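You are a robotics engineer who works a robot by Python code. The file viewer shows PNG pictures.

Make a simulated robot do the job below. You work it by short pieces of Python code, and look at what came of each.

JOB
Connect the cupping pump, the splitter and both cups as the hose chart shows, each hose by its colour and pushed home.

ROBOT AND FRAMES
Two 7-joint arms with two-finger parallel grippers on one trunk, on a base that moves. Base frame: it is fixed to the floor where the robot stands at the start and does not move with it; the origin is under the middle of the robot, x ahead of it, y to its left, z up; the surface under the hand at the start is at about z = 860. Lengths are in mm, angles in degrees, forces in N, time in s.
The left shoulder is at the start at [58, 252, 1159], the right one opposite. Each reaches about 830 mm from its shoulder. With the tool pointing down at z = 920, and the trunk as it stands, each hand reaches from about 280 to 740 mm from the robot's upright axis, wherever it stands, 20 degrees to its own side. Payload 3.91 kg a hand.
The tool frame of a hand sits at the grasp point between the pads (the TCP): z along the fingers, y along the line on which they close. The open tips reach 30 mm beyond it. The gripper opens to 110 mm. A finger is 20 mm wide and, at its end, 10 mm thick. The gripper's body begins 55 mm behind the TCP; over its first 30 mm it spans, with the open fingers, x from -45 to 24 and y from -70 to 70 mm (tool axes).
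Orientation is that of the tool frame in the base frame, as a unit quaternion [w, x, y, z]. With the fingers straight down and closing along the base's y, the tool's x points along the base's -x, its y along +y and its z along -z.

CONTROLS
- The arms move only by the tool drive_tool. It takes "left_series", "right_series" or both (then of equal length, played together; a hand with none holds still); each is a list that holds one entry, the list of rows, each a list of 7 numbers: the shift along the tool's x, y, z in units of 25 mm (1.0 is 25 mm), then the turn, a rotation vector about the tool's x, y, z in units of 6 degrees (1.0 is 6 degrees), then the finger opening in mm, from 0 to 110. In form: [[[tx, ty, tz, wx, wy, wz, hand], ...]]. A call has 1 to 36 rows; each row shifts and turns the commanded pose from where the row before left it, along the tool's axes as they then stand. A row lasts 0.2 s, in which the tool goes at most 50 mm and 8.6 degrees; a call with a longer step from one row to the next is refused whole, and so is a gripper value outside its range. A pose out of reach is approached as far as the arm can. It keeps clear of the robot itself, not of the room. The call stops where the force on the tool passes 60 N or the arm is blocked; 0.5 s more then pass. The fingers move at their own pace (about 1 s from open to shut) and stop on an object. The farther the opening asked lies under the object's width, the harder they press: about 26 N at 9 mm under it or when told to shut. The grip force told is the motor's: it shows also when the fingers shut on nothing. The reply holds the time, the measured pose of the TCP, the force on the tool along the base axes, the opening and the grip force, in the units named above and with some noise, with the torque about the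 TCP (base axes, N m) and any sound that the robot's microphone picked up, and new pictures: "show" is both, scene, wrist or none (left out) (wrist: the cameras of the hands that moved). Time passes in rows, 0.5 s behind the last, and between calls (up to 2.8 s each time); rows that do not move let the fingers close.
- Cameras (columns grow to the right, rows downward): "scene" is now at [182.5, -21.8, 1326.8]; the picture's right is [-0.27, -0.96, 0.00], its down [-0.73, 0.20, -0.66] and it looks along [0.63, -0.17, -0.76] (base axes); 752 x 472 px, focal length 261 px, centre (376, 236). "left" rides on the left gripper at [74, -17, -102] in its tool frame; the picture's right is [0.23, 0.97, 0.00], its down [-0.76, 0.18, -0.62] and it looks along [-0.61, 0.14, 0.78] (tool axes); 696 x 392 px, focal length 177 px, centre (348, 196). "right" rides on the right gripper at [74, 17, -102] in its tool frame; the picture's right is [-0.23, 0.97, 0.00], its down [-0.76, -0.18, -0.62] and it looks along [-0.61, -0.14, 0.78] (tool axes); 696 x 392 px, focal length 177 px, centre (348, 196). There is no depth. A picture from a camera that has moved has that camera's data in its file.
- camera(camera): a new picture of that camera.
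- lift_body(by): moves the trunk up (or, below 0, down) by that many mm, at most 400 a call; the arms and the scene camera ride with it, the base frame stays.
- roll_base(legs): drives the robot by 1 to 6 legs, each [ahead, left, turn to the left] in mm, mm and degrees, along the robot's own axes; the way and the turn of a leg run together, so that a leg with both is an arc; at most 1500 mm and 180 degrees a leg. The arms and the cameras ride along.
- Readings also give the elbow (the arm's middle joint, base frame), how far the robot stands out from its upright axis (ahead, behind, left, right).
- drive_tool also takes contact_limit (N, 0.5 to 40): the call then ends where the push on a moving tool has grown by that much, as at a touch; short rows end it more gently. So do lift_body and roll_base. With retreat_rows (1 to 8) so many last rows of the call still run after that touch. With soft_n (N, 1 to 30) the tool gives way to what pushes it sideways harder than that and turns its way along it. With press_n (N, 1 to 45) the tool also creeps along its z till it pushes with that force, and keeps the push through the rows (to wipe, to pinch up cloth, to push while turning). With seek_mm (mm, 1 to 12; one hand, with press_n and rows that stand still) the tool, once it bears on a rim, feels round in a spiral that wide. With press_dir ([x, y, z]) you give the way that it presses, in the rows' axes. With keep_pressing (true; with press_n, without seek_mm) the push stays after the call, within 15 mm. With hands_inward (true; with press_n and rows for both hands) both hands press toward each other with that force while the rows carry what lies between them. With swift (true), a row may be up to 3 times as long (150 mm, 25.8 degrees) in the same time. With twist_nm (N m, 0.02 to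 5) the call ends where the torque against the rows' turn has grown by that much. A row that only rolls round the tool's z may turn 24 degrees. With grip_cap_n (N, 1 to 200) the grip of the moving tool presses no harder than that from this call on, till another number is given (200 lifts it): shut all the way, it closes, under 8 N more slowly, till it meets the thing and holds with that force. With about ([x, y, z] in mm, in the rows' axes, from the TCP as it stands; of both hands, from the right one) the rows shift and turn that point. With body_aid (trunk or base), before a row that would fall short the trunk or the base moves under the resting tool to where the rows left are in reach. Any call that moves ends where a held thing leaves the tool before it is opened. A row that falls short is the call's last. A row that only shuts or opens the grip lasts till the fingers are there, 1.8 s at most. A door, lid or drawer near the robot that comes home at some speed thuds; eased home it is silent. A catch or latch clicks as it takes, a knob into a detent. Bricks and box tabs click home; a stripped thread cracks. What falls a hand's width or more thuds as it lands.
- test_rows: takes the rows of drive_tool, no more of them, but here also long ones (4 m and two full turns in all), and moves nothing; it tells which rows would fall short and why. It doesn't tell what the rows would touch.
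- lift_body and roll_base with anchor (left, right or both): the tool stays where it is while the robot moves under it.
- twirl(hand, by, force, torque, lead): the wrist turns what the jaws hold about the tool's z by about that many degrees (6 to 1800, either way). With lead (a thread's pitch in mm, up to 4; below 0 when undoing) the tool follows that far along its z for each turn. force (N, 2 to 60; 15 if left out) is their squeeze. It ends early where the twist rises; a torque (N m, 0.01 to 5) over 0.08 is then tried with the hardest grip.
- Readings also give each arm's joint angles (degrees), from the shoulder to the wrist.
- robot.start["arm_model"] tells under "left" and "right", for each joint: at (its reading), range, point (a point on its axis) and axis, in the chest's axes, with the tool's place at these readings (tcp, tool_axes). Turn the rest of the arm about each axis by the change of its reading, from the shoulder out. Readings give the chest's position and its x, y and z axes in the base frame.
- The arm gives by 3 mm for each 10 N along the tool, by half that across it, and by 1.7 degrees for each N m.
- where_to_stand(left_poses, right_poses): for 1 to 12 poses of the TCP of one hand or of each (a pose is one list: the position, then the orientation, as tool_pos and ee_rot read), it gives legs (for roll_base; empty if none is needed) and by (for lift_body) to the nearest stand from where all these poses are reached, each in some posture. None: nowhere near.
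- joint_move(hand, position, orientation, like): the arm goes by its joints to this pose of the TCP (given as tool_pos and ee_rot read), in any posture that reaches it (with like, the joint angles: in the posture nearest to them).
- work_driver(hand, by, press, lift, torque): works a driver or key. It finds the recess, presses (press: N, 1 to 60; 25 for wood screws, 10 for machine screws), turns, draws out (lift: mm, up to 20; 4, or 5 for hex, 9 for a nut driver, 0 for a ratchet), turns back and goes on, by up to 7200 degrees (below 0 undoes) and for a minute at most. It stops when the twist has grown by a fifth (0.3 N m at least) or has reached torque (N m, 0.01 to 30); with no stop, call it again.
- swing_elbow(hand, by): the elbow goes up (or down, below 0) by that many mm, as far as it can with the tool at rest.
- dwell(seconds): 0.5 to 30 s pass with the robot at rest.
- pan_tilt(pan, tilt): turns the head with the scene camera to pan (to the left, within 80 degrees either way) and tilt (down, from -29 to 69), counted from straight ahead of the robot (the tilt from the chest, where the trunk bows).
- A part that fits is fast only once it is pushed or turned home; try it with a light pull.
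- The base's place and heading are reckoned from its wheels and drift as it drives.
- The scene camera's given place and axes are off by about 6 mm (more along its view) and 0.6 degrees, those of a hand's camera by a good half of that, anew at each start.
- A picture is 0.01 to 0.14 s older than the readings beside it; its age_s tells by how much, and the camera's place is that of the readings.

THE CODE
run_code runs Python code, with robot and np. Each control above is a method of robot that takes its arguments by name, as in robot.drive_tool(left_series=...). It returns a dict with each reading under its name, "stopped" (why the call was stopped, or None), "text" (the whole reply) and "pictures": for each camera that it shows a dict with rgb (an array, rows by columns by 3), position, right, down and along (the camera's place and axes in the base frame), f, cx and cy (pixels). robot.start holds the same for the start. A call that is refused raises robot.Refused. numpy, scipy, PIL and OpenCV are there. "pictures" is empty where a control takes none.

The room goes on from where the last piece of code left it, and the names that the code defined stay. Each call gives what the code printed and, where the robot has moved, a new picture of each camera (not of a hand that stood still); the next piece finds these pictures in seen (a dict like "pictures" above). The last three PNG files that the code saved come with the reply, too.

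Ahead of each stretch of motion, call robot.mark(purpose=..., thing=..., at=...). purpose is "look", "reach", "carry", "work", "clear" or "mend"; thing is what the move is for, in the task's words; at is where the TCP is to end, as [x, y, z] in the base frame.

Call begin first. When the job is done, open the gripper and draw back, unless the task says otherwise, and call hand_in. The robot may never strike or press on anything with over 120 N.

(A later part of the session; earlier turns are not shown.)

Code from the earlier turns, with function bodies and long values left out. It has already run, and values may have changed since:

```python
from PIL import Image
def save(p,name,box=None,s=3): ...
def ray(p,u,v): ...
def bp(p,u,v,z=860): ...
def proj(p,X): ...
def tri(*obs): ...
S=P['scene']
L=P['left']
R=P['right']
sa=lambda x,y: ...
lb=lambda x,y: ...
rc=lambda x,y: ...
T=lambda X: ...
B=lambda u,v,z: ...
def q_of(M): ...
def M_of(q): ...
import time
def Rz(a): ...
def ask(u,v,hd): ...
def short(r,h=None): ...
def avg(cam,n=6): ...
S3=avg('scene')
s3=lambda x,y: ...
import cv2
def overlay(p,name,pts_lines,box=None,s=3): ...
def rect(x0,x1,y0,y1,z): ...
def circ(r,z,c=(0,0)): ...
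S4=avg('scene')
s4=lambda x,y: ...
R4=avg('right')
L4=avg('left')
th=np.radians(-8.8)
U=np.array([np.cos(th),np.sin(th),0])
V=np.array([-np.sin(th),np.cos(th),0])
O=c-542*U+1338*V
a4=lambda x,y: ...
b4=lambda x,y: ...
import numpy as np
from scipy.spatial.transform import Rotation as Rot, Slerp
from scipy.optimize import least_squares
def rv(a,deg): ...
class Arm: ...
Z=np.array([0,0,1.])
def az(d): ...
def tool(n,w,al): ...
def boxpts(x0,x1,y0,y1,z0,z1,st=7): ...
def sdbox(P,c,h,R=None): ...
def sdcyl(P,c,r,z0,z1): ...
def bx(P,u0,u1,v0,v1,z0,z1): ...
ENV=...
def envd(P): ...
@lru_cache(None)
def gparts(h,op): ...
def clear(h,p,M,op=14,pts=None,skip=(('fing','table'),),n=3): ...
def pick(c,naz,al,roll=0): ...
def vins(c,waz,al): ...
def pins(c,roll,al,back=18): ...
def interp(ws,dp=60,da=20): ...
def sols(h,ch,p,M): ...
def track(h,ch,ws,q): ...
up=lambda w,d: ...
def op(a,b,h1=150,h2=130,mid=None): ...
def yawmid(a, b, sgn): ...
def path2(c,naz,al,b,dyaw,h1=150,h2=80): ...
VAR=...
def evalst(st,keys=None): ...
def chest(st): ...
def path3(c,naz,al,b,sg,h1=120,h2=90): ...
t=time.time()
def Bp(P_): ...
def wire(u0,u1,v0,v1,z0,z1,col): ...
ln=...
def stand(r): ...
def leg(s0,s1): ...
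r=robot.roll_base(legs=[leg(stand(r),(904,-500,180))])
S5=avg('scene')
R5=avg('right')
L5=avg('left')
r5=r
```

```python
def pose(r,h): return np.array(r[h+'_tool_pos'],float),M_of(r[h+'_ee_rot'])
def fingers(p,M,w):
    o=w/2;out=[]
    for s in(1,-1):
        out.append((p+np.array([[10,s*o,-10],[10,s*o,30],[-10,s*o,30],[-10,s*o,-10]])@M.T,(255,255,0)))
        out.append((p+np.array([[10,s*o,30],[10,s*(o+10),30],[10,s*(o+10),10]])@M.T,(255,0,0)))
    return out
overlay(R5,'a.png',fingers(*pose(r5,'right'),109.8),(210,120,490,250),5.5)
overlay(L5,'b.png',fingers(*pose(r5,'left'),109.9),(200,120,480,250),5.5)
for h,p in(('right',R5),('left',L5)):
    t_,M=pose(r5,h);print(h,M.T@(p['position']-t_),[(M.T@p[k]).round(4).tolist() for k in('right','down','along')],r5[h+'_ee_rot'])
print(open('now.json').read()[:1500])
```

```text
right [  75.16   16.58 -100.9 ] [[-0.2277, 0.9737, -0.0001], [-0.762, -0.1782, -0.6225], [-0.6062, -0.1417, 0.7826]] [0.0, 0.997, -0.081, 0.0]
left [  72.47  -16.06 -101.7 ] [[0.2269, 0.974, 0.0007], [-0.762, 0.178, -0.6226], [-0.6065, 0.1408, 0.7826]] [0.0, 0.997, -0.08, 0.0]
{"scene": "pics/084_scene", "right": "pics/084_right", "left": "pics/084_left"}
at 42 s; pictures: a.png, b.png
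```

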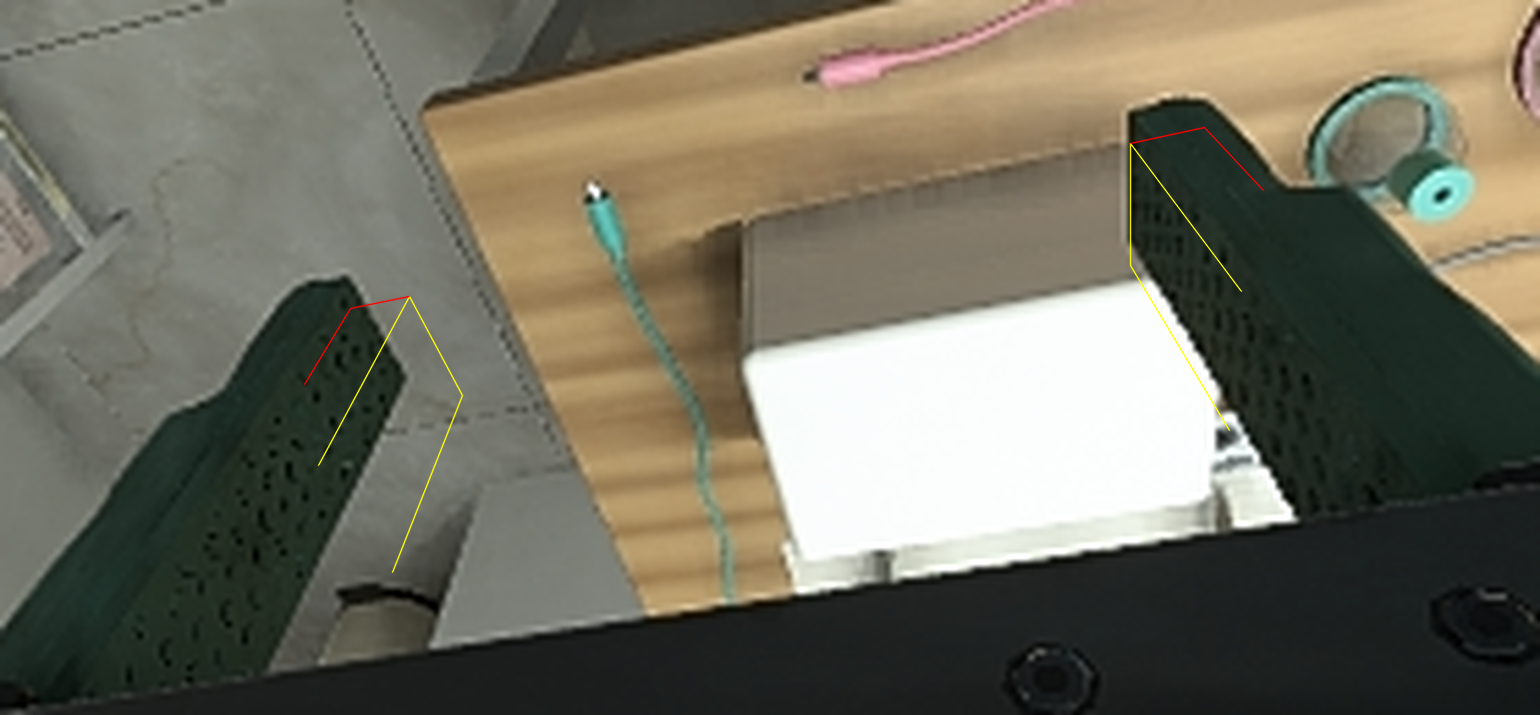

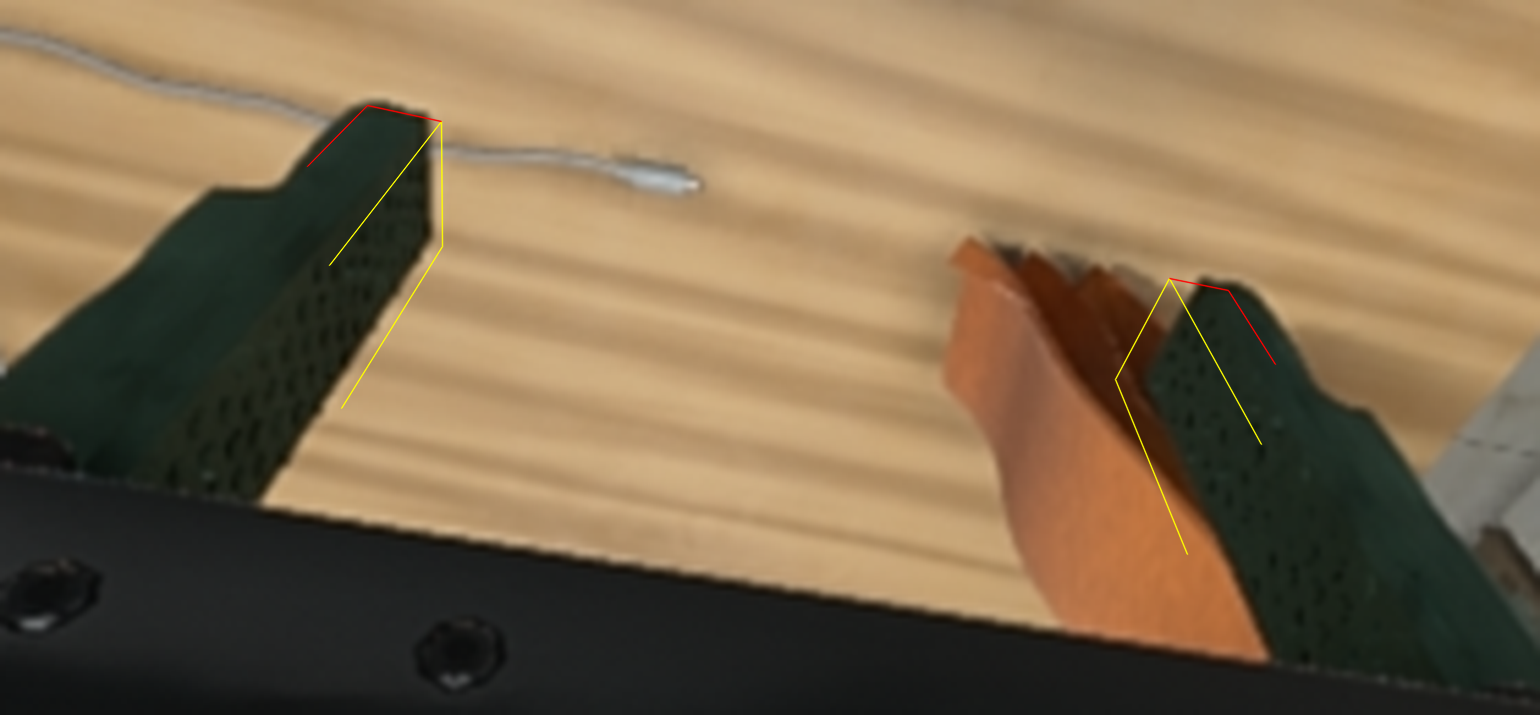

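```python
CM={'right':np.array([73.8,17,-101.7]),'left':np.array([73.8,-17,-101.7])}
CR={'right':np.array([[-0.2271,0.9739,0],[-0.762,-0.1778,-0.6227],[-0.6064,-0.1414,0.7825]]).T,'left':np.array([[0.2271,0.9739,0],[-0.762,0.1778,-0.6227],[-0.6064,0.1414,0.7825]]).T}
for h in CR: CR[h]=Rot.from_matrix(CR[h]).as_matrix()
def camR(p): return Rot.from_matrix(np.c_[p['right'],p['down'],p['along']]).as_matrix()
def toolof(p,h):
    M=camR(p)@CR[h].T;return np.array(p['position'])-M@CM[h],M
VIEWS={};OBS=[];TOBS=[]
def view(name,p,cam,st): VIEWS[name]=(p,cam,st)
def ob(vn,x0,y0,s,sig=0.5,**pts):
    for k,(x,y) in pts.items(): OBS.append((vn,k,x0+x/s,y0+y/s,sig))
for n,p,c,s_ in [('S0',S,'scene',0),('L0',L,'left',0),('R0',R,'right',0),('S3',S3,'scene',3),('S4',S4,'scene',4),('R4',R4,'right',4),('S5',S5,'scene',5),('R5',R5,'right',5),('L5',L5,'left',5)]: view(n,p,c,s_)
ob('S0',160,120,3.5,t00=(14,893),cTL=(153,243),cTR=(987,198),large=(967,130),small=(840,177),cBR=(968,690),cBL=(282,753))
ob('L0',0,0,4,t00=(1230,280),cTL=(727,706),large=(163,688),small=(375,693),cBL=(997,295),cFL=(980,572))
ob('R0',240,50,3.5,t00=(1367,60),cTL=(1356,547),cTR=(639,571),cBR=(574,200),cBL=(1128,172),cFR=(543,418))
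ob('S3',250,130,8,BODY=(413,598),IN=(333,569),cFR=(496,786),cBR=(155,1068),small=(777,395),large=(1022,388),s1=(488,594),s2=(402,657))
ob('S4',500,60,6,cFR=(327,696),cBR=(133,515),s1=(569,730),s2=(495,673),BODY=(585,698),IN=(667,687),FACE=(747,676),large=(652,961),small=(801,896),cTR=(553,170),g1=(437,662),g2=(803,617),gA=(650,826),pA=(435,1270),pB=(1440,1078))
ob('R4',90,120,5,t10=(57,298),pB=(340,278),pA=(1022,133),tA=(240,375),gB=(1405,327))
ob('S5',230,60,4,t00=(952,331),t10=(1410,881),cTR=(381,203),cTL=(1019,146),cFR=(437,581),BODY=(578,589),IN=(649,579),s1=(546,616),small=(507,779),large=(284,850),gA=(592,692),pB=(1032,910),tA=(1214,785))
ob('R5',250,40,4,t10=(147,401),small=(888,461),large=(1119,387),pB=(459,371),pA=(1256,190),gB=(1440,411),tA=(280,482))
ob('L5',0,0,3,small=(390,264),large=(529,258),FACE=(317,420),IN=(377,431),BODY=(435,443),cFR=(579,502),cFL=(149,425),g1=(502,496),g2=(248,450),gA=(428,362),pA=(722,173),gB=(959,457),s1=(457,429),cTR=(378,708))
def tob(h,x0,y0,s,w,pts):
    for (sx,sy),(x,y) in pts.items(): TOBS.append((h,sx,sy,w,x0+x/s,y0+y/s))
tob('right',210,120,5.5,109.8,{(1,-1):(348,275),(-1,-1):(406,375),(1,1):(1129,110),(-1,1):(1128,240)})
tob('left',200,120,5.5,109.9,{(1,-1):(429,112),(-1,-1):(432,238),(1,1):(1201,277),(-1,1):(1146,378)})
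# per stand: table frame in base frame (x,y,yaw,z)
FR={0:np.array([378,285,-10.6,0]),3:np.array([378,285,-10.6,0]),4:np.r_[O[:2],-8.8,0],5:np.r_[O[:2],-8.8,0]}
CAL={c:np.zeros(8) for c in('scene','left','right')};PT={};FING=np.array([1.5,30.]);TZ=np.array([860.])
def cam_t(p,cam,st):
    k=CAL[cam];Rc=camR(p);o=np.array(p['position'])+Rc@k[:3];Rc=Rc@Rot.from_rotvec(np.radians(k[3:6])).as_matrix()
    f=FR[st];Rm=Rz(-f[2]);return Rm@(o-np.array([f[0],f[1],f[3]])),Rm@Rc
def pix(p,cam,Xc):
    k=CAL[cam];xy=Xc[...,:2]/Xc[...,2:3];r2=(xy**2).sum(-1,keepdims=True)
    return np.array([p['cx'],p['cy']])+p['f']*(1+k[6])*xy*(1+k[7]*r2)
def cam_tool(h):
    k=CAL[h];return CM[h]+CR[h]@k[:3],CR[h]@Rot.from_rotvec(np.radians(k[3:6])).as_matrix()
def ray_t(p,cam,st,u,v):
    o,Rc=cam_t(p,cam,st);k=CAL[cam];xd=(np.array([u-p['cx'],v-p['cy']]))/p['f']/(1+k[6]);x=xd.copy()
    for i in range(6): x=xd/(1+k[7]*(x@x))
    d=Rc@np.r_[x,1];return o,d/np.linalg.norm(d)
ONT={'t00':0,'t10':0,'cFR':1.5,'cFL':1.5,'gA':7,'gB':7,'pA':7,'pB':7,'tA':7}
EXTRA=[]
def BA(fs=1e-4,ks=1e-4,verbose=True):
    names=sorted({o[1] for o in OBS})
    for n in names:
        if n not in PT:
            o_=[o for o in OBS if o[1]==n][0];o,d=ray_t(*VIEWS[o_[0]],o_[2],o_[3]);z=1085 if n[:2]=='cT' else 880;PT[n]=o+d*(z-o[2])/d[2]
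    arrs=[CAL[c] for c in CAL]+[FR[s] for s in FR]+[PT[n] for n in names]+[FING,TZ]
    def setx(x):
        i=0
        for a in arrs: a[:]=x[i:i+len(a)];i+=len(a)
    grp={vn:[o for o in OBS if o[0]==vn] for vn in VIEWS};grp={k:v for k,v in grp.items() if v}
    def res(x,det=False):
        setx(x);out=[];D={}
        for vn,os_ in grp.items():
            p,cam,st=VIEWS[vn];o,Rc=cam_t(p,cam,st)
            e=pix(p,cam,(np.array([PT[a[1]] for a in os_])-o)@Rc)-np.array([a[2:4] for a in os_]);D[vn]={a[1]:b.round(1).tolist() for a,b in zip(os_,e)}
            out.append((e/np.array([[a[4]] for a in os_])).ravel())
        for h,sx,sy,w,u,v in TOBS:
            o,Rc=cam_tool(h);e=pix(L,h,(np.array([10*sx,sy*(w/2+FING[0]),FING[1]])-o)@Rc)-[u,v];out.append(e/0.5);D.setdefault('f'+h,[]).append(e.round(1).tolist())
        for c in CAL:
            f=1 if c=='scene' else .6;out.append(CAL[c]/np.array([4*f,4*f,7*f,.5*f,.5*f,.5*f,fs,ks]))
        out.append([PT['t10'][0]-542,PT['t10'][1],PT['t00'][1],(FING[0]-1)/2,(FING[1]-30)/1,(TZ[0]-860)/5]+[FR[s][3]/.5 for s in FR]+[(PT[n][2]-TZ[0]-z)/.7 for n,z in ONT.items() if n in names]+[f() for f in EXTRA])
        return D if det else np.concatenate(out)
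    s=least_squares(res,np.concatenate(arrs),loss='soft_l1',f_scale=2,x_scale='jac',max_nfev=40);D=res(s.x,True)
    print('cost',round(s.cost,1),'n',len(s.fun)-len(s.x),'FING',FING,'TZ',TZ)
    for c in CAL: print(c,CAL[c][:6],CAL[c][6:].round(4).tolist())
    if verbose:
        for vn,d in D.items(): print(vn,d if isinstance(d,list) else {k:v for k,v in d.items() if np.hypot(*v)>0.9})
BA(0.02,0.02,False);BA()
for n,X in PT.items(): print(n,X)
print(FR)
```

```text
cost 44.9 n 112 FING [ 2.86 30.31] TZ [863.74]
scene [ -0.13  -4.68 -11.69   0.5    0.28   0.17] [0.0016, -0.002]
left [-0.88  1.24  3.32 -0.06 -0.18  0.04] [-0.006, -0.0009]
right [ 5.19  0.51  3.57 -0.26 -0.31 -0.28] [0.0078, -0.0043]
cost 48.6 n 112 FING [ 2.86 30.32] TZ [863.51]
scene [ -1.37  -5.11 -10.21   0.44   0.35   0.14] [0.0, -0.0]
left [-0.4   1.41  2.42 -0.01 -0.35  0.08] [-0.0, -0.0]
right [ 4.86  0.39  4.5  -0.32 -0.19 -0.31] [0.0, -0.0]
S0 {}
L0 {'t00': [-1.1, 1.1], 'large': [0.1, 1.2], 'small': [0.3, 1.4]}
R0 {'t00': [1.1, 0.0], 'cTR': [-0.3, -1.0]}
S3 {}
S4 {}
R4 {}
S5 {}
R5 {}
L5 {'pA': [0.4, -1.0]}
fright [[0.0, -0.1], [0.1, 0.5], [-0.0, -0.1], [0.0, -0.3]]
fleft [[0.0, 0.0], [-0.1, 0.2], [0.0, -0.1], [-0.1, 0.1]]
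BODY [ 265.23 -386.51  890.83]
FACE [ 263.89 -295.23  889.25]
IN [ 265.53 -341.82  890.59]
cBL [  37.43 -111.75  869.61]
cBR [  41.27 -470.71  863.98]
cFL [ 206.95 -111.63  865.18]
cFR [ 211.52 -470.43  865.01]
cTL [ 168.43 -111.25 1093.09]
cTR [ 170.43 -471.03 1092.26]
g1 [ 201.47 -400.9   867.97]
g2 [ 203.62 -190.6   870.07]
gA [ 331.3  -392.48  870.23]
gB [ 350.89 -838.23  870.72]
large [ 456.22 -559.58  942.72]
pA [ 522.03 -651.68  871.87]
pB [ 520.42 -206.36  871.07]
s1 [ 283.61 -410.08  889.93]
s2 [ 234.95 -407.08  886.67]
small [ 426.18 -455.63  926.85]
t00 [-16.17   0.   862.27]
t10 [542.     0.   863.03]
tA [469.37 -70.07 870.35]
{0: array([398.36, 280.97, -10.58,   0.34]), 3: array([408.25, 280.99, -11.46,   0.15]), 4: array([338.18, 268.88,  -9.12,  -0.19]), 5: array([344.66, 270.84,  -9.62,  -0.26])}
at 42 s; pictures: none, as the robot has not moved
```

```python
def vw(v): return VIEWS[v] if isinstance(v,str) else v
def bpt(v,u,w,z,ax=2):
    o,d=ray_t(*vw(v),u,w);return o+d*(z-o[ax])/d[ax]
def prj(v,X):
    p,cam,st=vw(v);o,Rc=cam_t(p,cam,st);return pix(p,cam,(np.atleast_2d(np.asarray(X,float))-o)@Rc)
def trit(*obs):
    A=np.zeros((3,3));b=np.zeros(3);rs=[]
    for v,u,w in obs:
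        o,d=ray_t(*vw(v),u,w);M=np.eye(3)-np.outer(d,d);A+=M;b+=M@o;rs.append((o,M))
    X=np.linalg.solve(A,b);return X,[round(float(np.linalg.norm(M@(X-o))),1) for o,M in rs]
def ov(v,name,lines=(),box=None,s=3,gam=1):
    p=vw(v)[0];im=(255*(np.asarray(p['rgb'])/255.)**gam).astype('uint8'); box=box or (0,0,im.shape[1],im.shape[0])
    im=np.array(Image.fromarray(im).crop(box).resize((int((box[2]-box[0])*s),int((box[3]-box[1])*s)),Image.LANCZOS))
    o,Rc=cam_t(*vw(v))
    for X,col in lines:
        X=np.atleast_2d(np.asarray(X,float))
        if len(X)>1 and len(X)<10: X=np.vstack([np.linspace(a,b,20) for a,b in zip(X[:-1],X[1:])])
        ok=((X-o)@Rc[:,2])>10;uv=(prj(v,X)-np.array(box[:2]))*s
        if len(uv)==1:
            if ok[0]: cv2.drawMarker(im,tuple(int(round(a)) for a in uv[0]),col,cv2.MARKER_CROSS,12,1)
        else:
            for i in range(len(uv)-1):
                if ok[i] and ok[i+1]: cv2.line(im,tuple(int(round(a*8)) for a in uv[i]),tuple(int(round(a*8)) for a in uv[i+1]),col,1,cv2.LINE_AA,3)
    if name: Image.fromarray(im).save(name)
    return im
def wire(u0,u1,v0,v1,z0,z1,col=(255,0,0)):
    return [(rect(u0,u1,v0,v1,z),col) for z in(z0,z1)]+[([[u,v,z0],[u,v,z1]],col) for u in(u0,u1) for v in(v0,v1)]
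s5=lambda x,y:('S5',230+x/4,60+y/4);r5_=lambda x,y:('R5',250+x/4,40+y/4);l5=lambda x,y:('L5',x/3,y/3)
print('BLt',trit(s5(1177,628),r5_(380,578),('R4',90+168/5,120+517/5)))
print('FLt',trit(s5(1047,459),r5_(424,728),('R4',90+356/5,120+652/5),('S4',500+1372/6,60+508/6)))
print('FRt',trit(s5(696,508),l5(163,407),('S3',250+385/8,130+278/8)))
print('BRt',trit(s5(779,697),('R4',90+472/5,120+460/5),('S4',500+1288/6,60+770/6)))
print('BRb',trit(s5(742,846),l5(259,162),('R4',90+603/5,120+327/5)))
print('FRb',trit(s5(676,674),l5(362,353)))
PUMP=(322,452,-335,-131,866,996)
a=ov('S5',None,wire(*PUMP),(380,160,540,290),5);b=ov('L5',None,wire(*PUMP),(0,20,160,150),5);c=ov('R5',None,wire(*PUMP),(300,110,460,240),5);d=ov('R4',None,wire(*PUMP),(100,140,260,270),5)
Image.fromarray(np.vstack([np.hstack([a,b]),np.hstack([c,d])])).save('a.png')
print('AIR OUT',bpt('S3',250+331/8,130+464/8,322,0),'SUCTION',bpt('L0',826/4,688/4,322,0))
```

```text
BLt (array([ 453.47, -142.03,  992.98]), [0.5, 1.2, 1.6])
FLt (array([ 326.39, -142.38,  995.96]), [0.9, 1.5, 1.9, 0.9])
FRt (array([ 326.19, -338.7 ,  994.38]), [1.4, 1.4, 1.5])
BRt (array([ 451.15, -334.52,  987.57]), [0.8, 0.5, 0.9])
BRb (array([ 453.14, -336.83,  868.07]), [0.6, 1.5, 1.9])
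FRb (array([ 324.74, -338.09,  866.39]), [0.6, 0.6])
AIR OUT [ 322.   -289.47  898.2 ] SUCTION [ 322.   -193.94  898.35]
at 42 s; pictures: a.png
```

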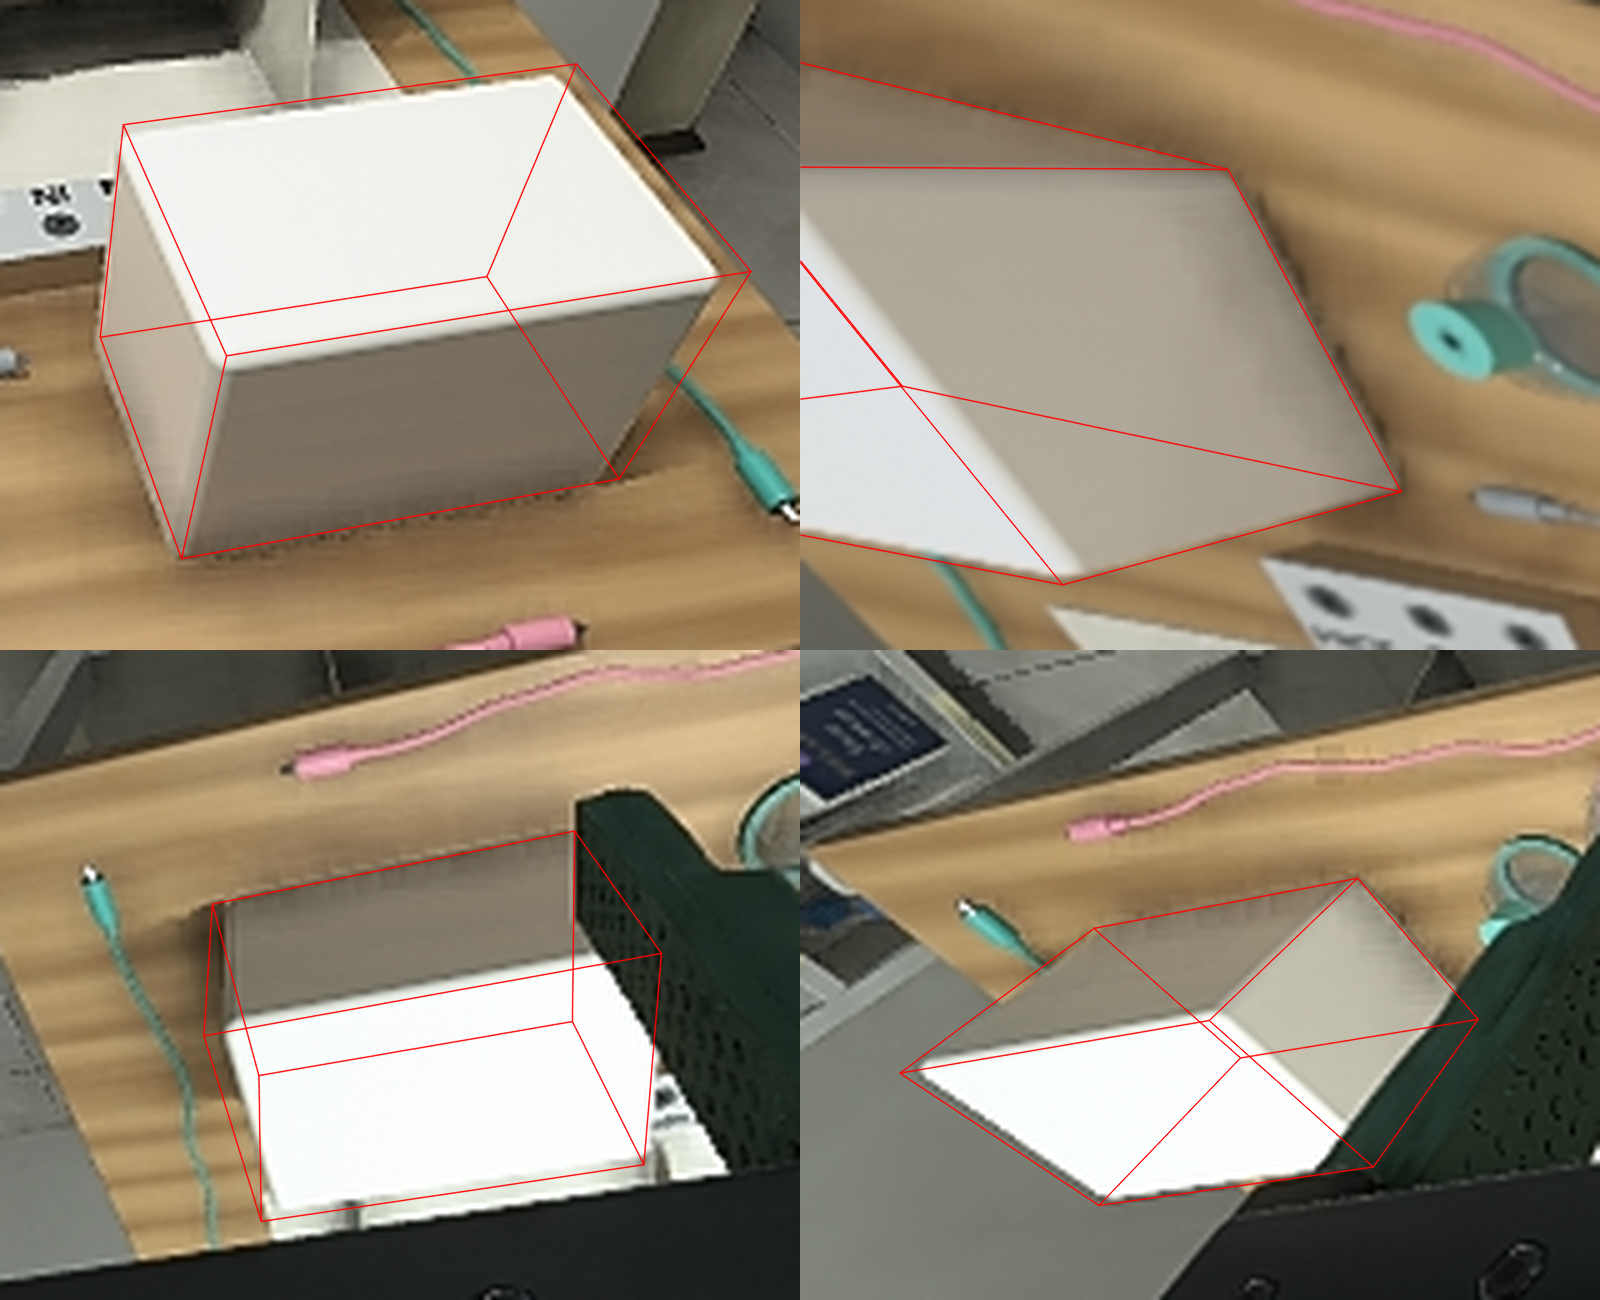

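```python
PUMP=(323,454,-338,-139,863,994)
ENV.update(pump=PUMP,spl=(236,284,-409,-274,863,890),chart=(38,171,-471,-111,1093),small=(426,-455.6,927),large=(456,-559.6,943),tz=863.5)
ST=5
def setframe(st):
    global ST,O,U,V,th
    ST=st;f=FR[st];th=np.radians(f[2]);U=az(f[2]);V=az(f[2]+90);O=np.array([f[0],f[1],0.])
setframe(5);print(stand(r))
robot.mark(purpose="reach",thing="teal hose",at=B(352,-541,1233).round().tolist())
r=robot.roll_base(legs=[leg(stand(r),(830,-245,168))])
print(r['stopped'],stand(r),r.get('cut short'));short(r)
FR[6]=FR[5].copy();setframe(6)
S6=avg('scene');R6=avg('right');L6=avg('left');r6=r
view('S6',S6,'scene',6);view('R6',R6,'right',6);view('L6',L6,'left',6)
mk=[(X,(255,0,0)) for X in PT.values()]
ov('S6','a.png',mk,(60,80,520,400),3.5);ov('R6','b.png',mk,(400,60,696,280),5);ov('L6','c.png',mk,(50,0,450,240),4)
```

```text
[ 911.61 -493.68  180.22]
None [ 827.36 -246.89  168.12] None
{'t': 44.8, 'stopped': None, 'robot x, y, heading': [1119.1, -110.9, 158.5], 'left_tool_pos': [600.2, -322.1, 1233.1], 'left_wrist_force': [0.5, -0.7, -0.7], 'left_moment': [0.05, 0.0, 0.0], 'left_gripper_width': 109.9, 'left_grip_force': 0.0, 'left_joint angles': [14.3, 130.0, 28.6, 100.0, 131.3, -95.2, 26.0], 'right_tool_pos': [961.6, 288.3, 1231.8], 'right_wrist_force': [0.1, -1.1, -0.4], 'right_moment': [-0.03, -0.03, 0.05], 'right_gripper_width': 109.8, 'right_grip_force': 0.1, 'right_joint angles': [24.6, 121.1, 39.0, 123.0, -42.5, 99.8, -131.4]}
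at 45 s; pictures: scene, right, left, a.png, b.png, c.png
```

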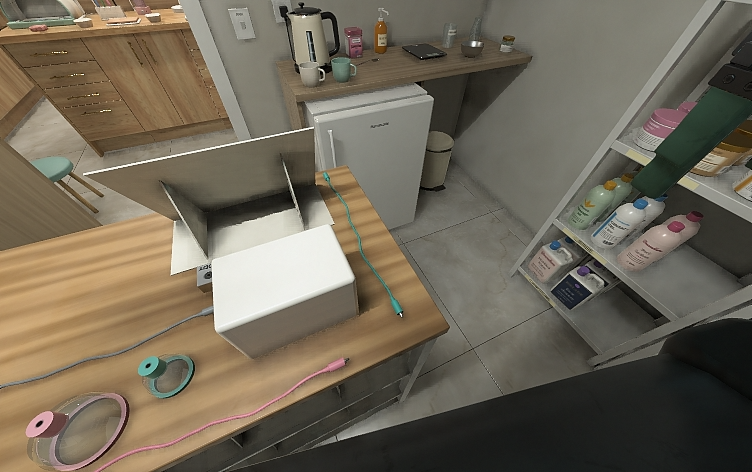

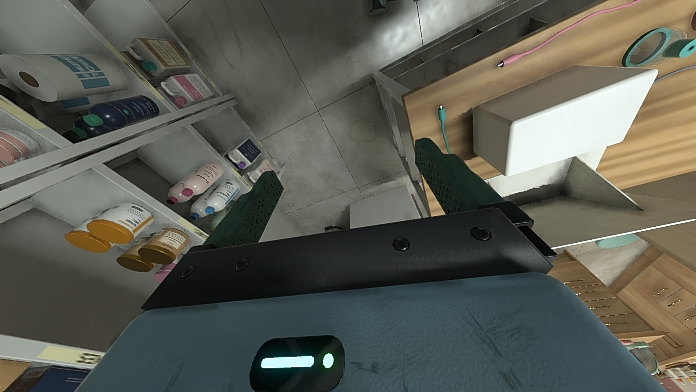

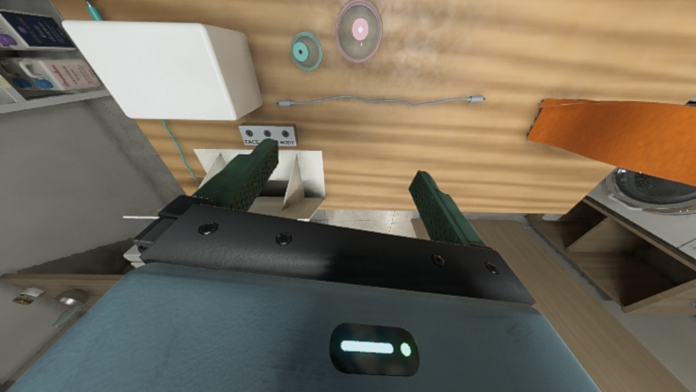

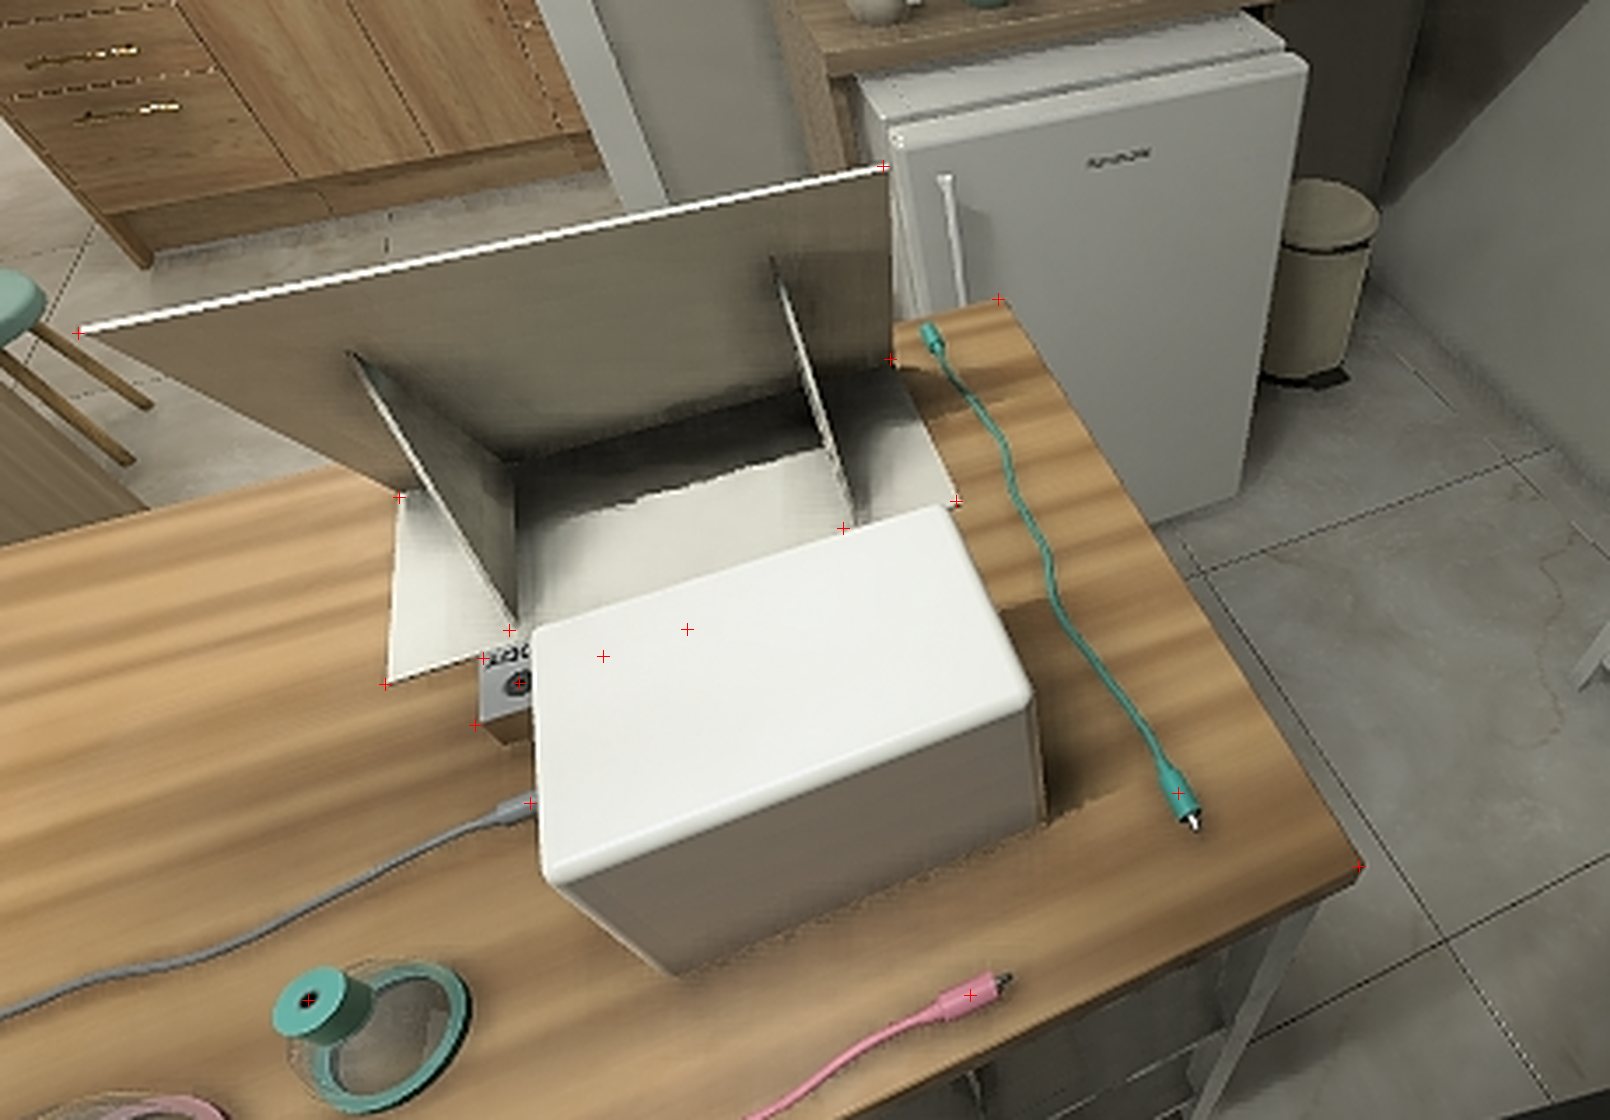

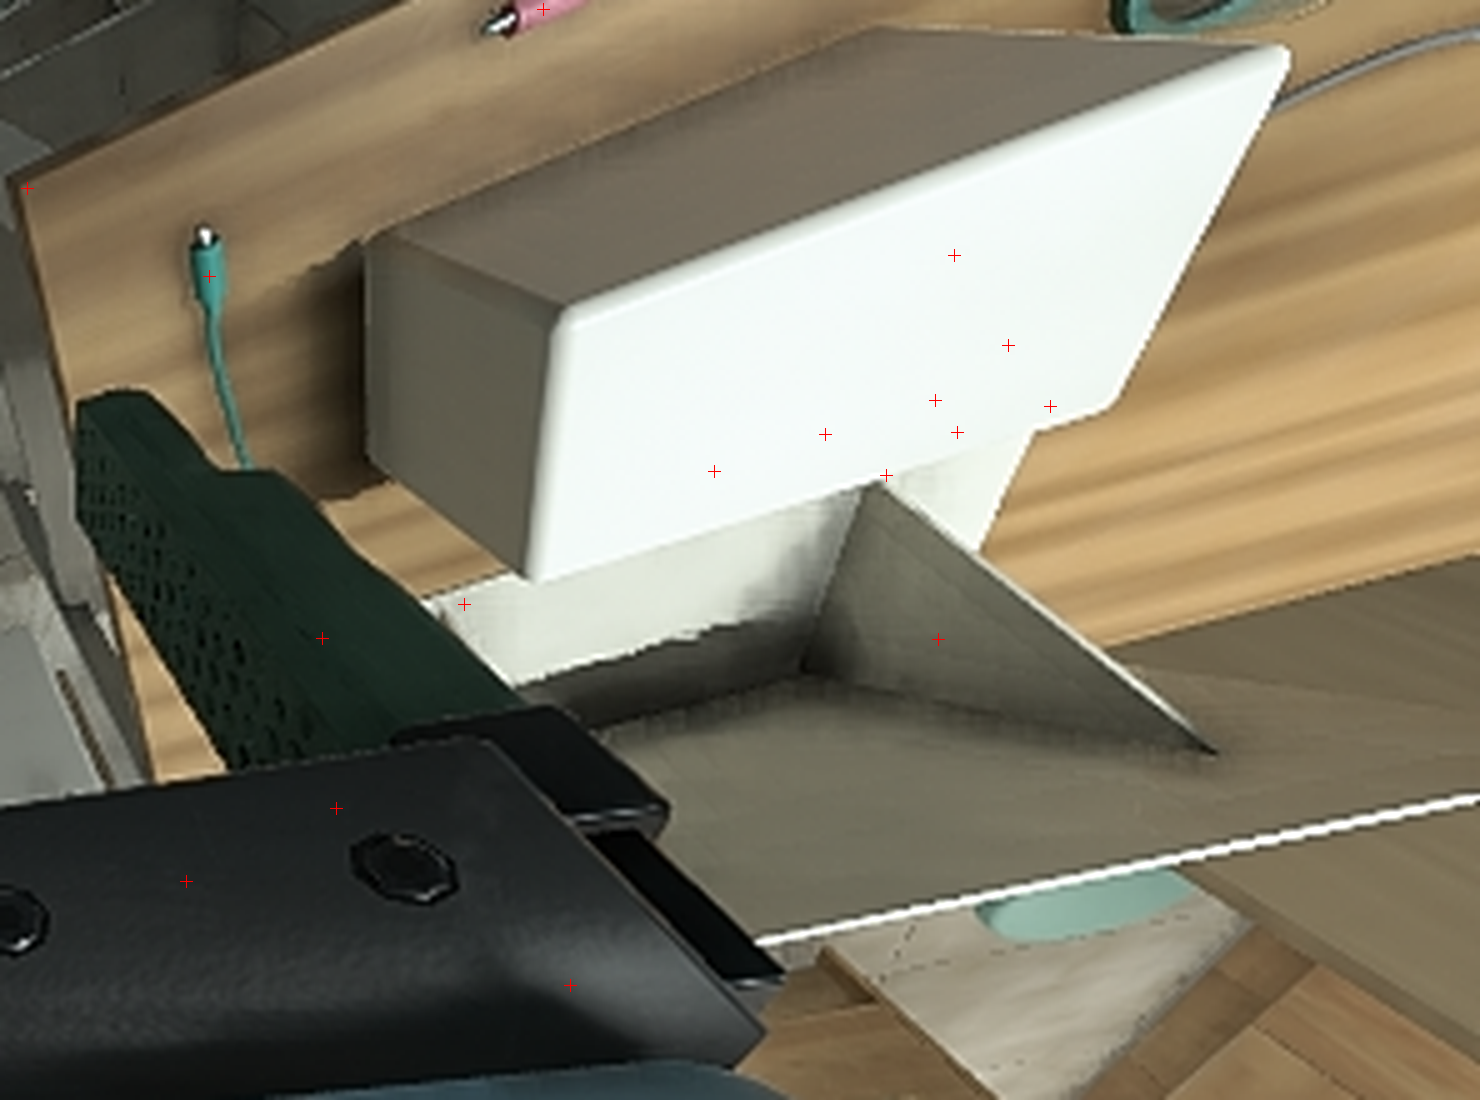

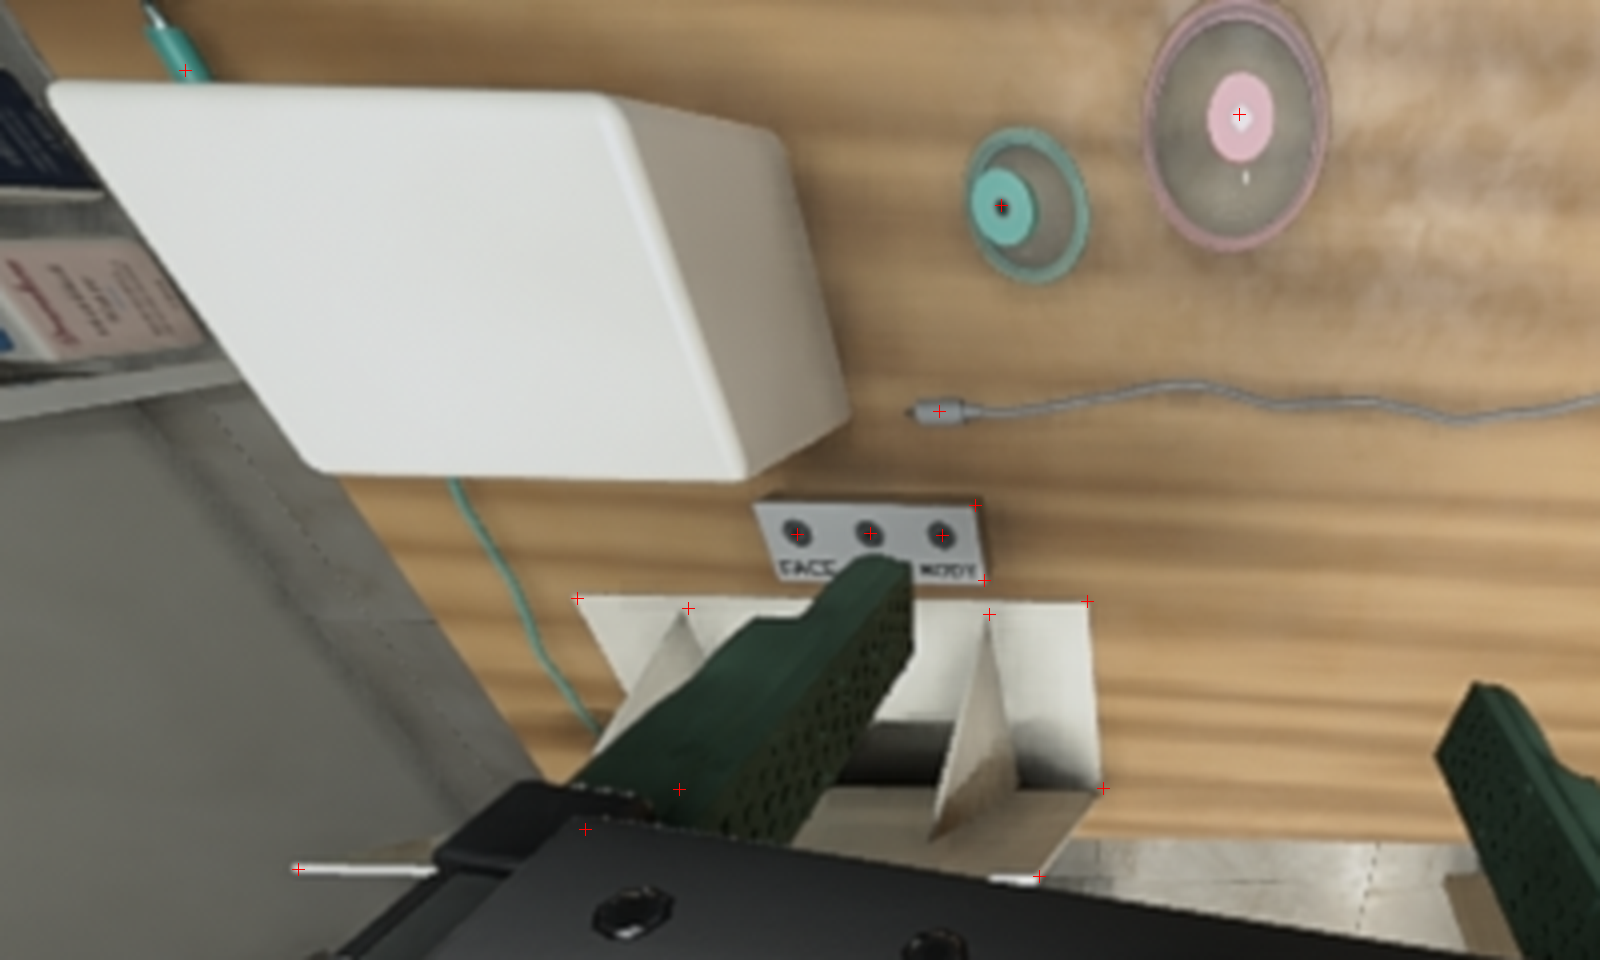

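```python
OBS[:]=[o for o in OBS if o[1] not in('g1','g2')]
ob('S6',60,80,3.5,cTR=(79,332),cTL=(890,165),t00=(1002,299),t10=(1366,867),cFR=(388,684),cFL=(960,505),BODY=(520,683),small=(309,999),pB=(968,997),tA=(1180,796),s1=(479,722))
ob('R6',400,60,5,t10=(18,191),tA=(208,272))
ob('L6',50,0,4,small=(1002,208),large=(1241,117),gA=(940,411),FACE=(797,532.5),IN=(870,533.5),BODY=(942,535),s1=(973,506),s2=(983,584),cFR=(1088,603),cFL=(575,596),cTL=(292,869),cTR=(1040,880),cBR=(1103,791))
BA();setframe(6)
for n in('FACE','IN','BODY','tA','gA','pA','pB','small','large'): print(n,PT[n])
s6=lambda x,y:('S6',60+x/3.5,80+y/3.5)
print('tA tip',bpt(*s6(1197,829),870.5),bpt('R6',400+204/5,60+227/5,870.5),'tail',bpt(*s6(1160,758),870.5),bpt('R6',400+213/5,60+322/5,870.5),'tB',bpt(*s6(931,336),870.5))
ov('S6','a.png',[],(370,280,430,330),16)
src2=r'''
def toT(p,M): return T(p)-[0,0,FR[ST][3]],Rz(-FR[ST][2])@M
def toB(p,M): return B(*p)+[0,0,FR[ST][3]],Rz(FR[ST][2])@M
def now(h): return toT(*toolof(robot.camera(camera=h)['pictures'][h],h))
def smooth(ws,vp=40,va=7.5,blend=2.0,ramp=2.0):
    "ws: list of (p,M); returns poses, one per row, with rounded corners and eased ends"
    seg=[max(np.linalg.norm(b[0]-a[0])/vp,np.degrees(Rot.from_matrix(b[1]@a[1].T).magnitude())/va,1e-3) for a,b in zip(ws[:-1],ws[1:])]
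    s=np.r_[0,np.cumsum(seg)];sl=Slerp(s,Rot.from_matrix([w[1] for w in ws]));Ps=np.array([w[0] for w in ws])
    tot=s[-1]+blend;n=int(np.ceil(tot));out=[]
    for k in range(1,n+1):
        ts=np.clip(tot*k/n-np.linspace(0,blend,15),0,s[-1])
        out.append((np.array([np.interp(ts,s,Ps[:,i]).mean() for i in range(3)]),sl(ts).mean().as_matrix()))
    return out
def rows_of(cur,ps,g):
    rows=[];p0,M0=cur;gs=g if hasattr(g,'__len__') else [g]*len(ps)
    for (p,M),gg in zip(ps,gs):
        rows.append([float(x) for x in np.r_[M0.T@(p-p0)/25,np.degrees(Rot.from_matrix(M0.T@M).as_rotvec())/6,gg]]);p0,M0=p,M
    return rows
def worst(h,ps,op=14,skip=(('fing','table'),('fing','spl'))):
    best={}
    for i,(p,M) in enumerate(ps):
        for d,a,b in clear(h,p,M,op,skip=skip,n=4):
            if (a,b) not in best or d<best[a,b][0]: best[a,b]=(d,i)
    return sorted([(d,a,b,i) for (a,b),(d,i) in best.items()])[:5]
def test(h,ws,g=30):
    r_=robot.test_rows(**{h+'_series':[rows_of(now(h),ws,g)]});return r_['text']
def rep(r,h):
    p,M=toT(*pose(r,h))
    extra=[l for l in r['text'].split('\n') if not l.startswith(('t:','left_','right_','trunk travel','robot x','stands out','chest','head pan'))]
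    print('t',r['t'],h,'stop:',r['stopped'],'tip',(p+30*M[:,2]).round(1),'F',(Rz(-FR[ST][2])@np.array(r[h+'_wrist_force'])).round(1),'Mo',r[h+'_moment'],'w',r[h+'_gripper_width'],'gf',r[h+'_grip_force'],'q',r[h+'_joint angles'],extra)
def go(h,ws,g,vp=40,va=7.5,blend=2.0,still=0,**kw):
    cur=now(h);ps=smooth([cur]+list(ws),vp,va,blend)
    if callable(g): g=[g((i+1)/len(ps)) for i in range(len(ps))]
    rows=rows_of(cur,ps,g);rows+=[[0]*6+[rows[-1][6]]]*still
    for i in range(0,len(rows),36):
        r_=robot.drive_tool(**{h+'_series':[rows[i:i+36]]},**kw);rep(r_,h)
        if r_['stopped'] or 'short' in r_['text']: break
    return r_
def mark(purpose,thing,p): robot.mark(purpose=purpose,thing=thing,at=[float(x) for x in B(*p).round(0)])
NV=[0]
def shot(cam,n=5):
    NV[0]+=1;nm=cam[0].upper()+'_%d'%NV[0];view(nm,avg(cam,n),cam,ST);return nm
def pickpose(c,naz,al,gap=1.2,roll=0,back=0):
    n=az(naz);M=tool(n,rv(n,roll)@Z,al);tip=np.array([c[0],c[1],TZ[0]+gap+10*np.cos(np.radians(al))])-back*n
    return tip-30*M[:,2],M
def vpose(c,waz,al,hgt=16):
    M=tool(-Z,az(waz),al);return np.array(c,float)+Z*hgt-30*M[:,2],M
'''
exec(src2)
for al in(45,50,55,60):
    for w in(-95,-100,-105): print(al,w,clear('left',*vpose(PT['FACE'],w,al),skip=(('fing','spl'),)),clear('left',*vpose(PT['FACE'],w,al,50),skip=(('fing','spl'),)))
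    print(al,'pick',clear('left',*pickpose(PT['tA'],0,al),op=36))
```

```text
cost 61.6 n 159 FING [ 2.84 30.29] TZ [863.]
scene [ -2.09  -5.63 -10.52   0.42   0.35   0.11] [-0.0, 0.0]
left [-0.58  1.35  2.68 -0.   -0.29  0.04] [0.0, 0.0]
right [ 4.78  0.35  4.26 -0.37 -0.16 -0.32] [-0.0, -0.0]
S0 {}
L0 {'t00': [-0.7, 1.3], 'large': [-0.0, 1.4], 'small': [0.3, 1.4]}
R0 {'t00': [1.1, 0.1], 'cTR': [-0.6, -0.8]}
S3 {}
S4 {}
R4 {}
S5 {}
R5 {}
L5 {'pA': [0.6, -1.0]}
S6 {'cTL': [-0.9, 0.2]}
R6 {}
L6 {}
fright [[0.2, -0.2], [0.2, 0.4], [-0.1, -0.1], [-0.1, -0.3]]
fleft [[-0.0, -0.1], [-0.2, 0.1], [0.2, 0.0], [-0.0, 0.2]]
FACE [ 263.62 -298.32  889.69]
IN [ 264.24 -343.94  890.38]
BODY [ 264.1  -388.99  890.8 ]
tA [469.98 -72.68 869.85]
gA [ 330.08 -395.12  869.89]
pA [ 519.48 -655.13  871.54]
pB [ 520.14 -209.98  871.05]
small [ 424.37 -458.5   926.62]
large [ 454.08 -562.72  942.6 ]
tA tip [490.74 -73.3  870.5 ] [492.35 -72.91 870.5 ] tail [445.64 -72.81 870.5 ] [445.23 -71.69 870.5 ] tB [ 21.98 -75.2  870.5 ]
45 -95 [(7, 'back', 'pump'), (12, 'body', 'pump'), (31, 'wrist', 'chart')] [(23, 'body', 'pump'), (25, 'back', 'pump'), (25, 'wrist', 'chart')]
45 -100 [(10, 'back', 'pump'), (18, 'body', 'pump'), (19, 'wrist', 'chart')] [(12, 'wrist', 'chart'), (28, 'back', 'pump'), (28, 'body', 'pump')]
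45 -105 [(7, 'wrist', 'chart'), (13, 'back', 'pump'), (24, 'body', 'gus')] [(-1, 'wrist', 'chart'), (25, 'neck', 'chart'), (31, 'body', 'gus')]
45 pick [(10, 'back', 'pump'), (10, 'body', 'pump'), (23, 'wrist', 'pump')]
50 -95 [(7, 'back', 'pump'), (17, 'body', 'pump'), (32, 'body', 'gus')] [(25, 'back', 'pump'), (25, 'body', 'pump'), (25, 'wrist', 'chart')]
50 -100 [(12, 'back', 'pump'), (24, 'body', 'gus'), (24, 'body', 'pump')] [(11, 'wrist', 'chart'), (30, 'back', 'pump'), (30, 'body', 'pump')]
50 -105 [(11, 'wrist', 'chart'), (18, 'back', 'pump'), (18, 'body', 'gus')] [(-3, 'wrist', 'chart'), (25, 'body', 'gus'), (28, 'neck', 'chart')]
50 pick [(10, 'back', 'pump'), (10, 'body', 'pump'), (28, 'neck', 'pump')]
55 -95 [(12, 'back', 'pump'), (23, 'body', 'pump'), (29, 'body', 'gus')] [(27, 'back', 'pump'), (27, 'body', 'pump'), (28, 'wrist', 'chart')]
55 -100 [(18, 'back', 'pump'), (21, 'body', 'gus'), (29, 'body', 'pump')] [(13, 'wrist', 'chart'), (29, 'body', 'gus'), (32, 'back', 'pump')]
55 -105 [(13, 'body', 'gus'), (16, 'wrist', 'chart'), (24, 'back', 'pump')] [(-1, 'wrist', 'chart'), (21, 'body', 'gus'), (32, 'neck', 'chart')]
55 pick [(10, 'back', 'pump'), (10, 'body', 'pump'), (28, 'neck', 'pump')]
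60 -95 [(16, 'cam', 'table'), (18, 'back', 'pump'), (27, 'body', 'gus')] [(29, 'back', 'pump'), (30, 'body', 'pump'), (35, 'body', 'gus')]
60 -100 [(16, 'cam', 'table'), (18, 'body', 'gus'), (24, 'back', 'pump')] [(21, 'wrist', 'chart'), (26, 'body', 'gus'), (34, 'back', 'pump')]
60 -105 [(9, 'body', 'gus'), (16, 'cam', 'table'), (23, 'wrist', 'chart')] [(6, 'wrist', 'chart'), (17, 'body', 'gus'), (37, 'neck', 'chart')]
60 pick [(10, 'back', 'pump'), (10, 'body', 'pump'), (28, 'neck', 'pump')]
at 45 s; pictures: a.png
```

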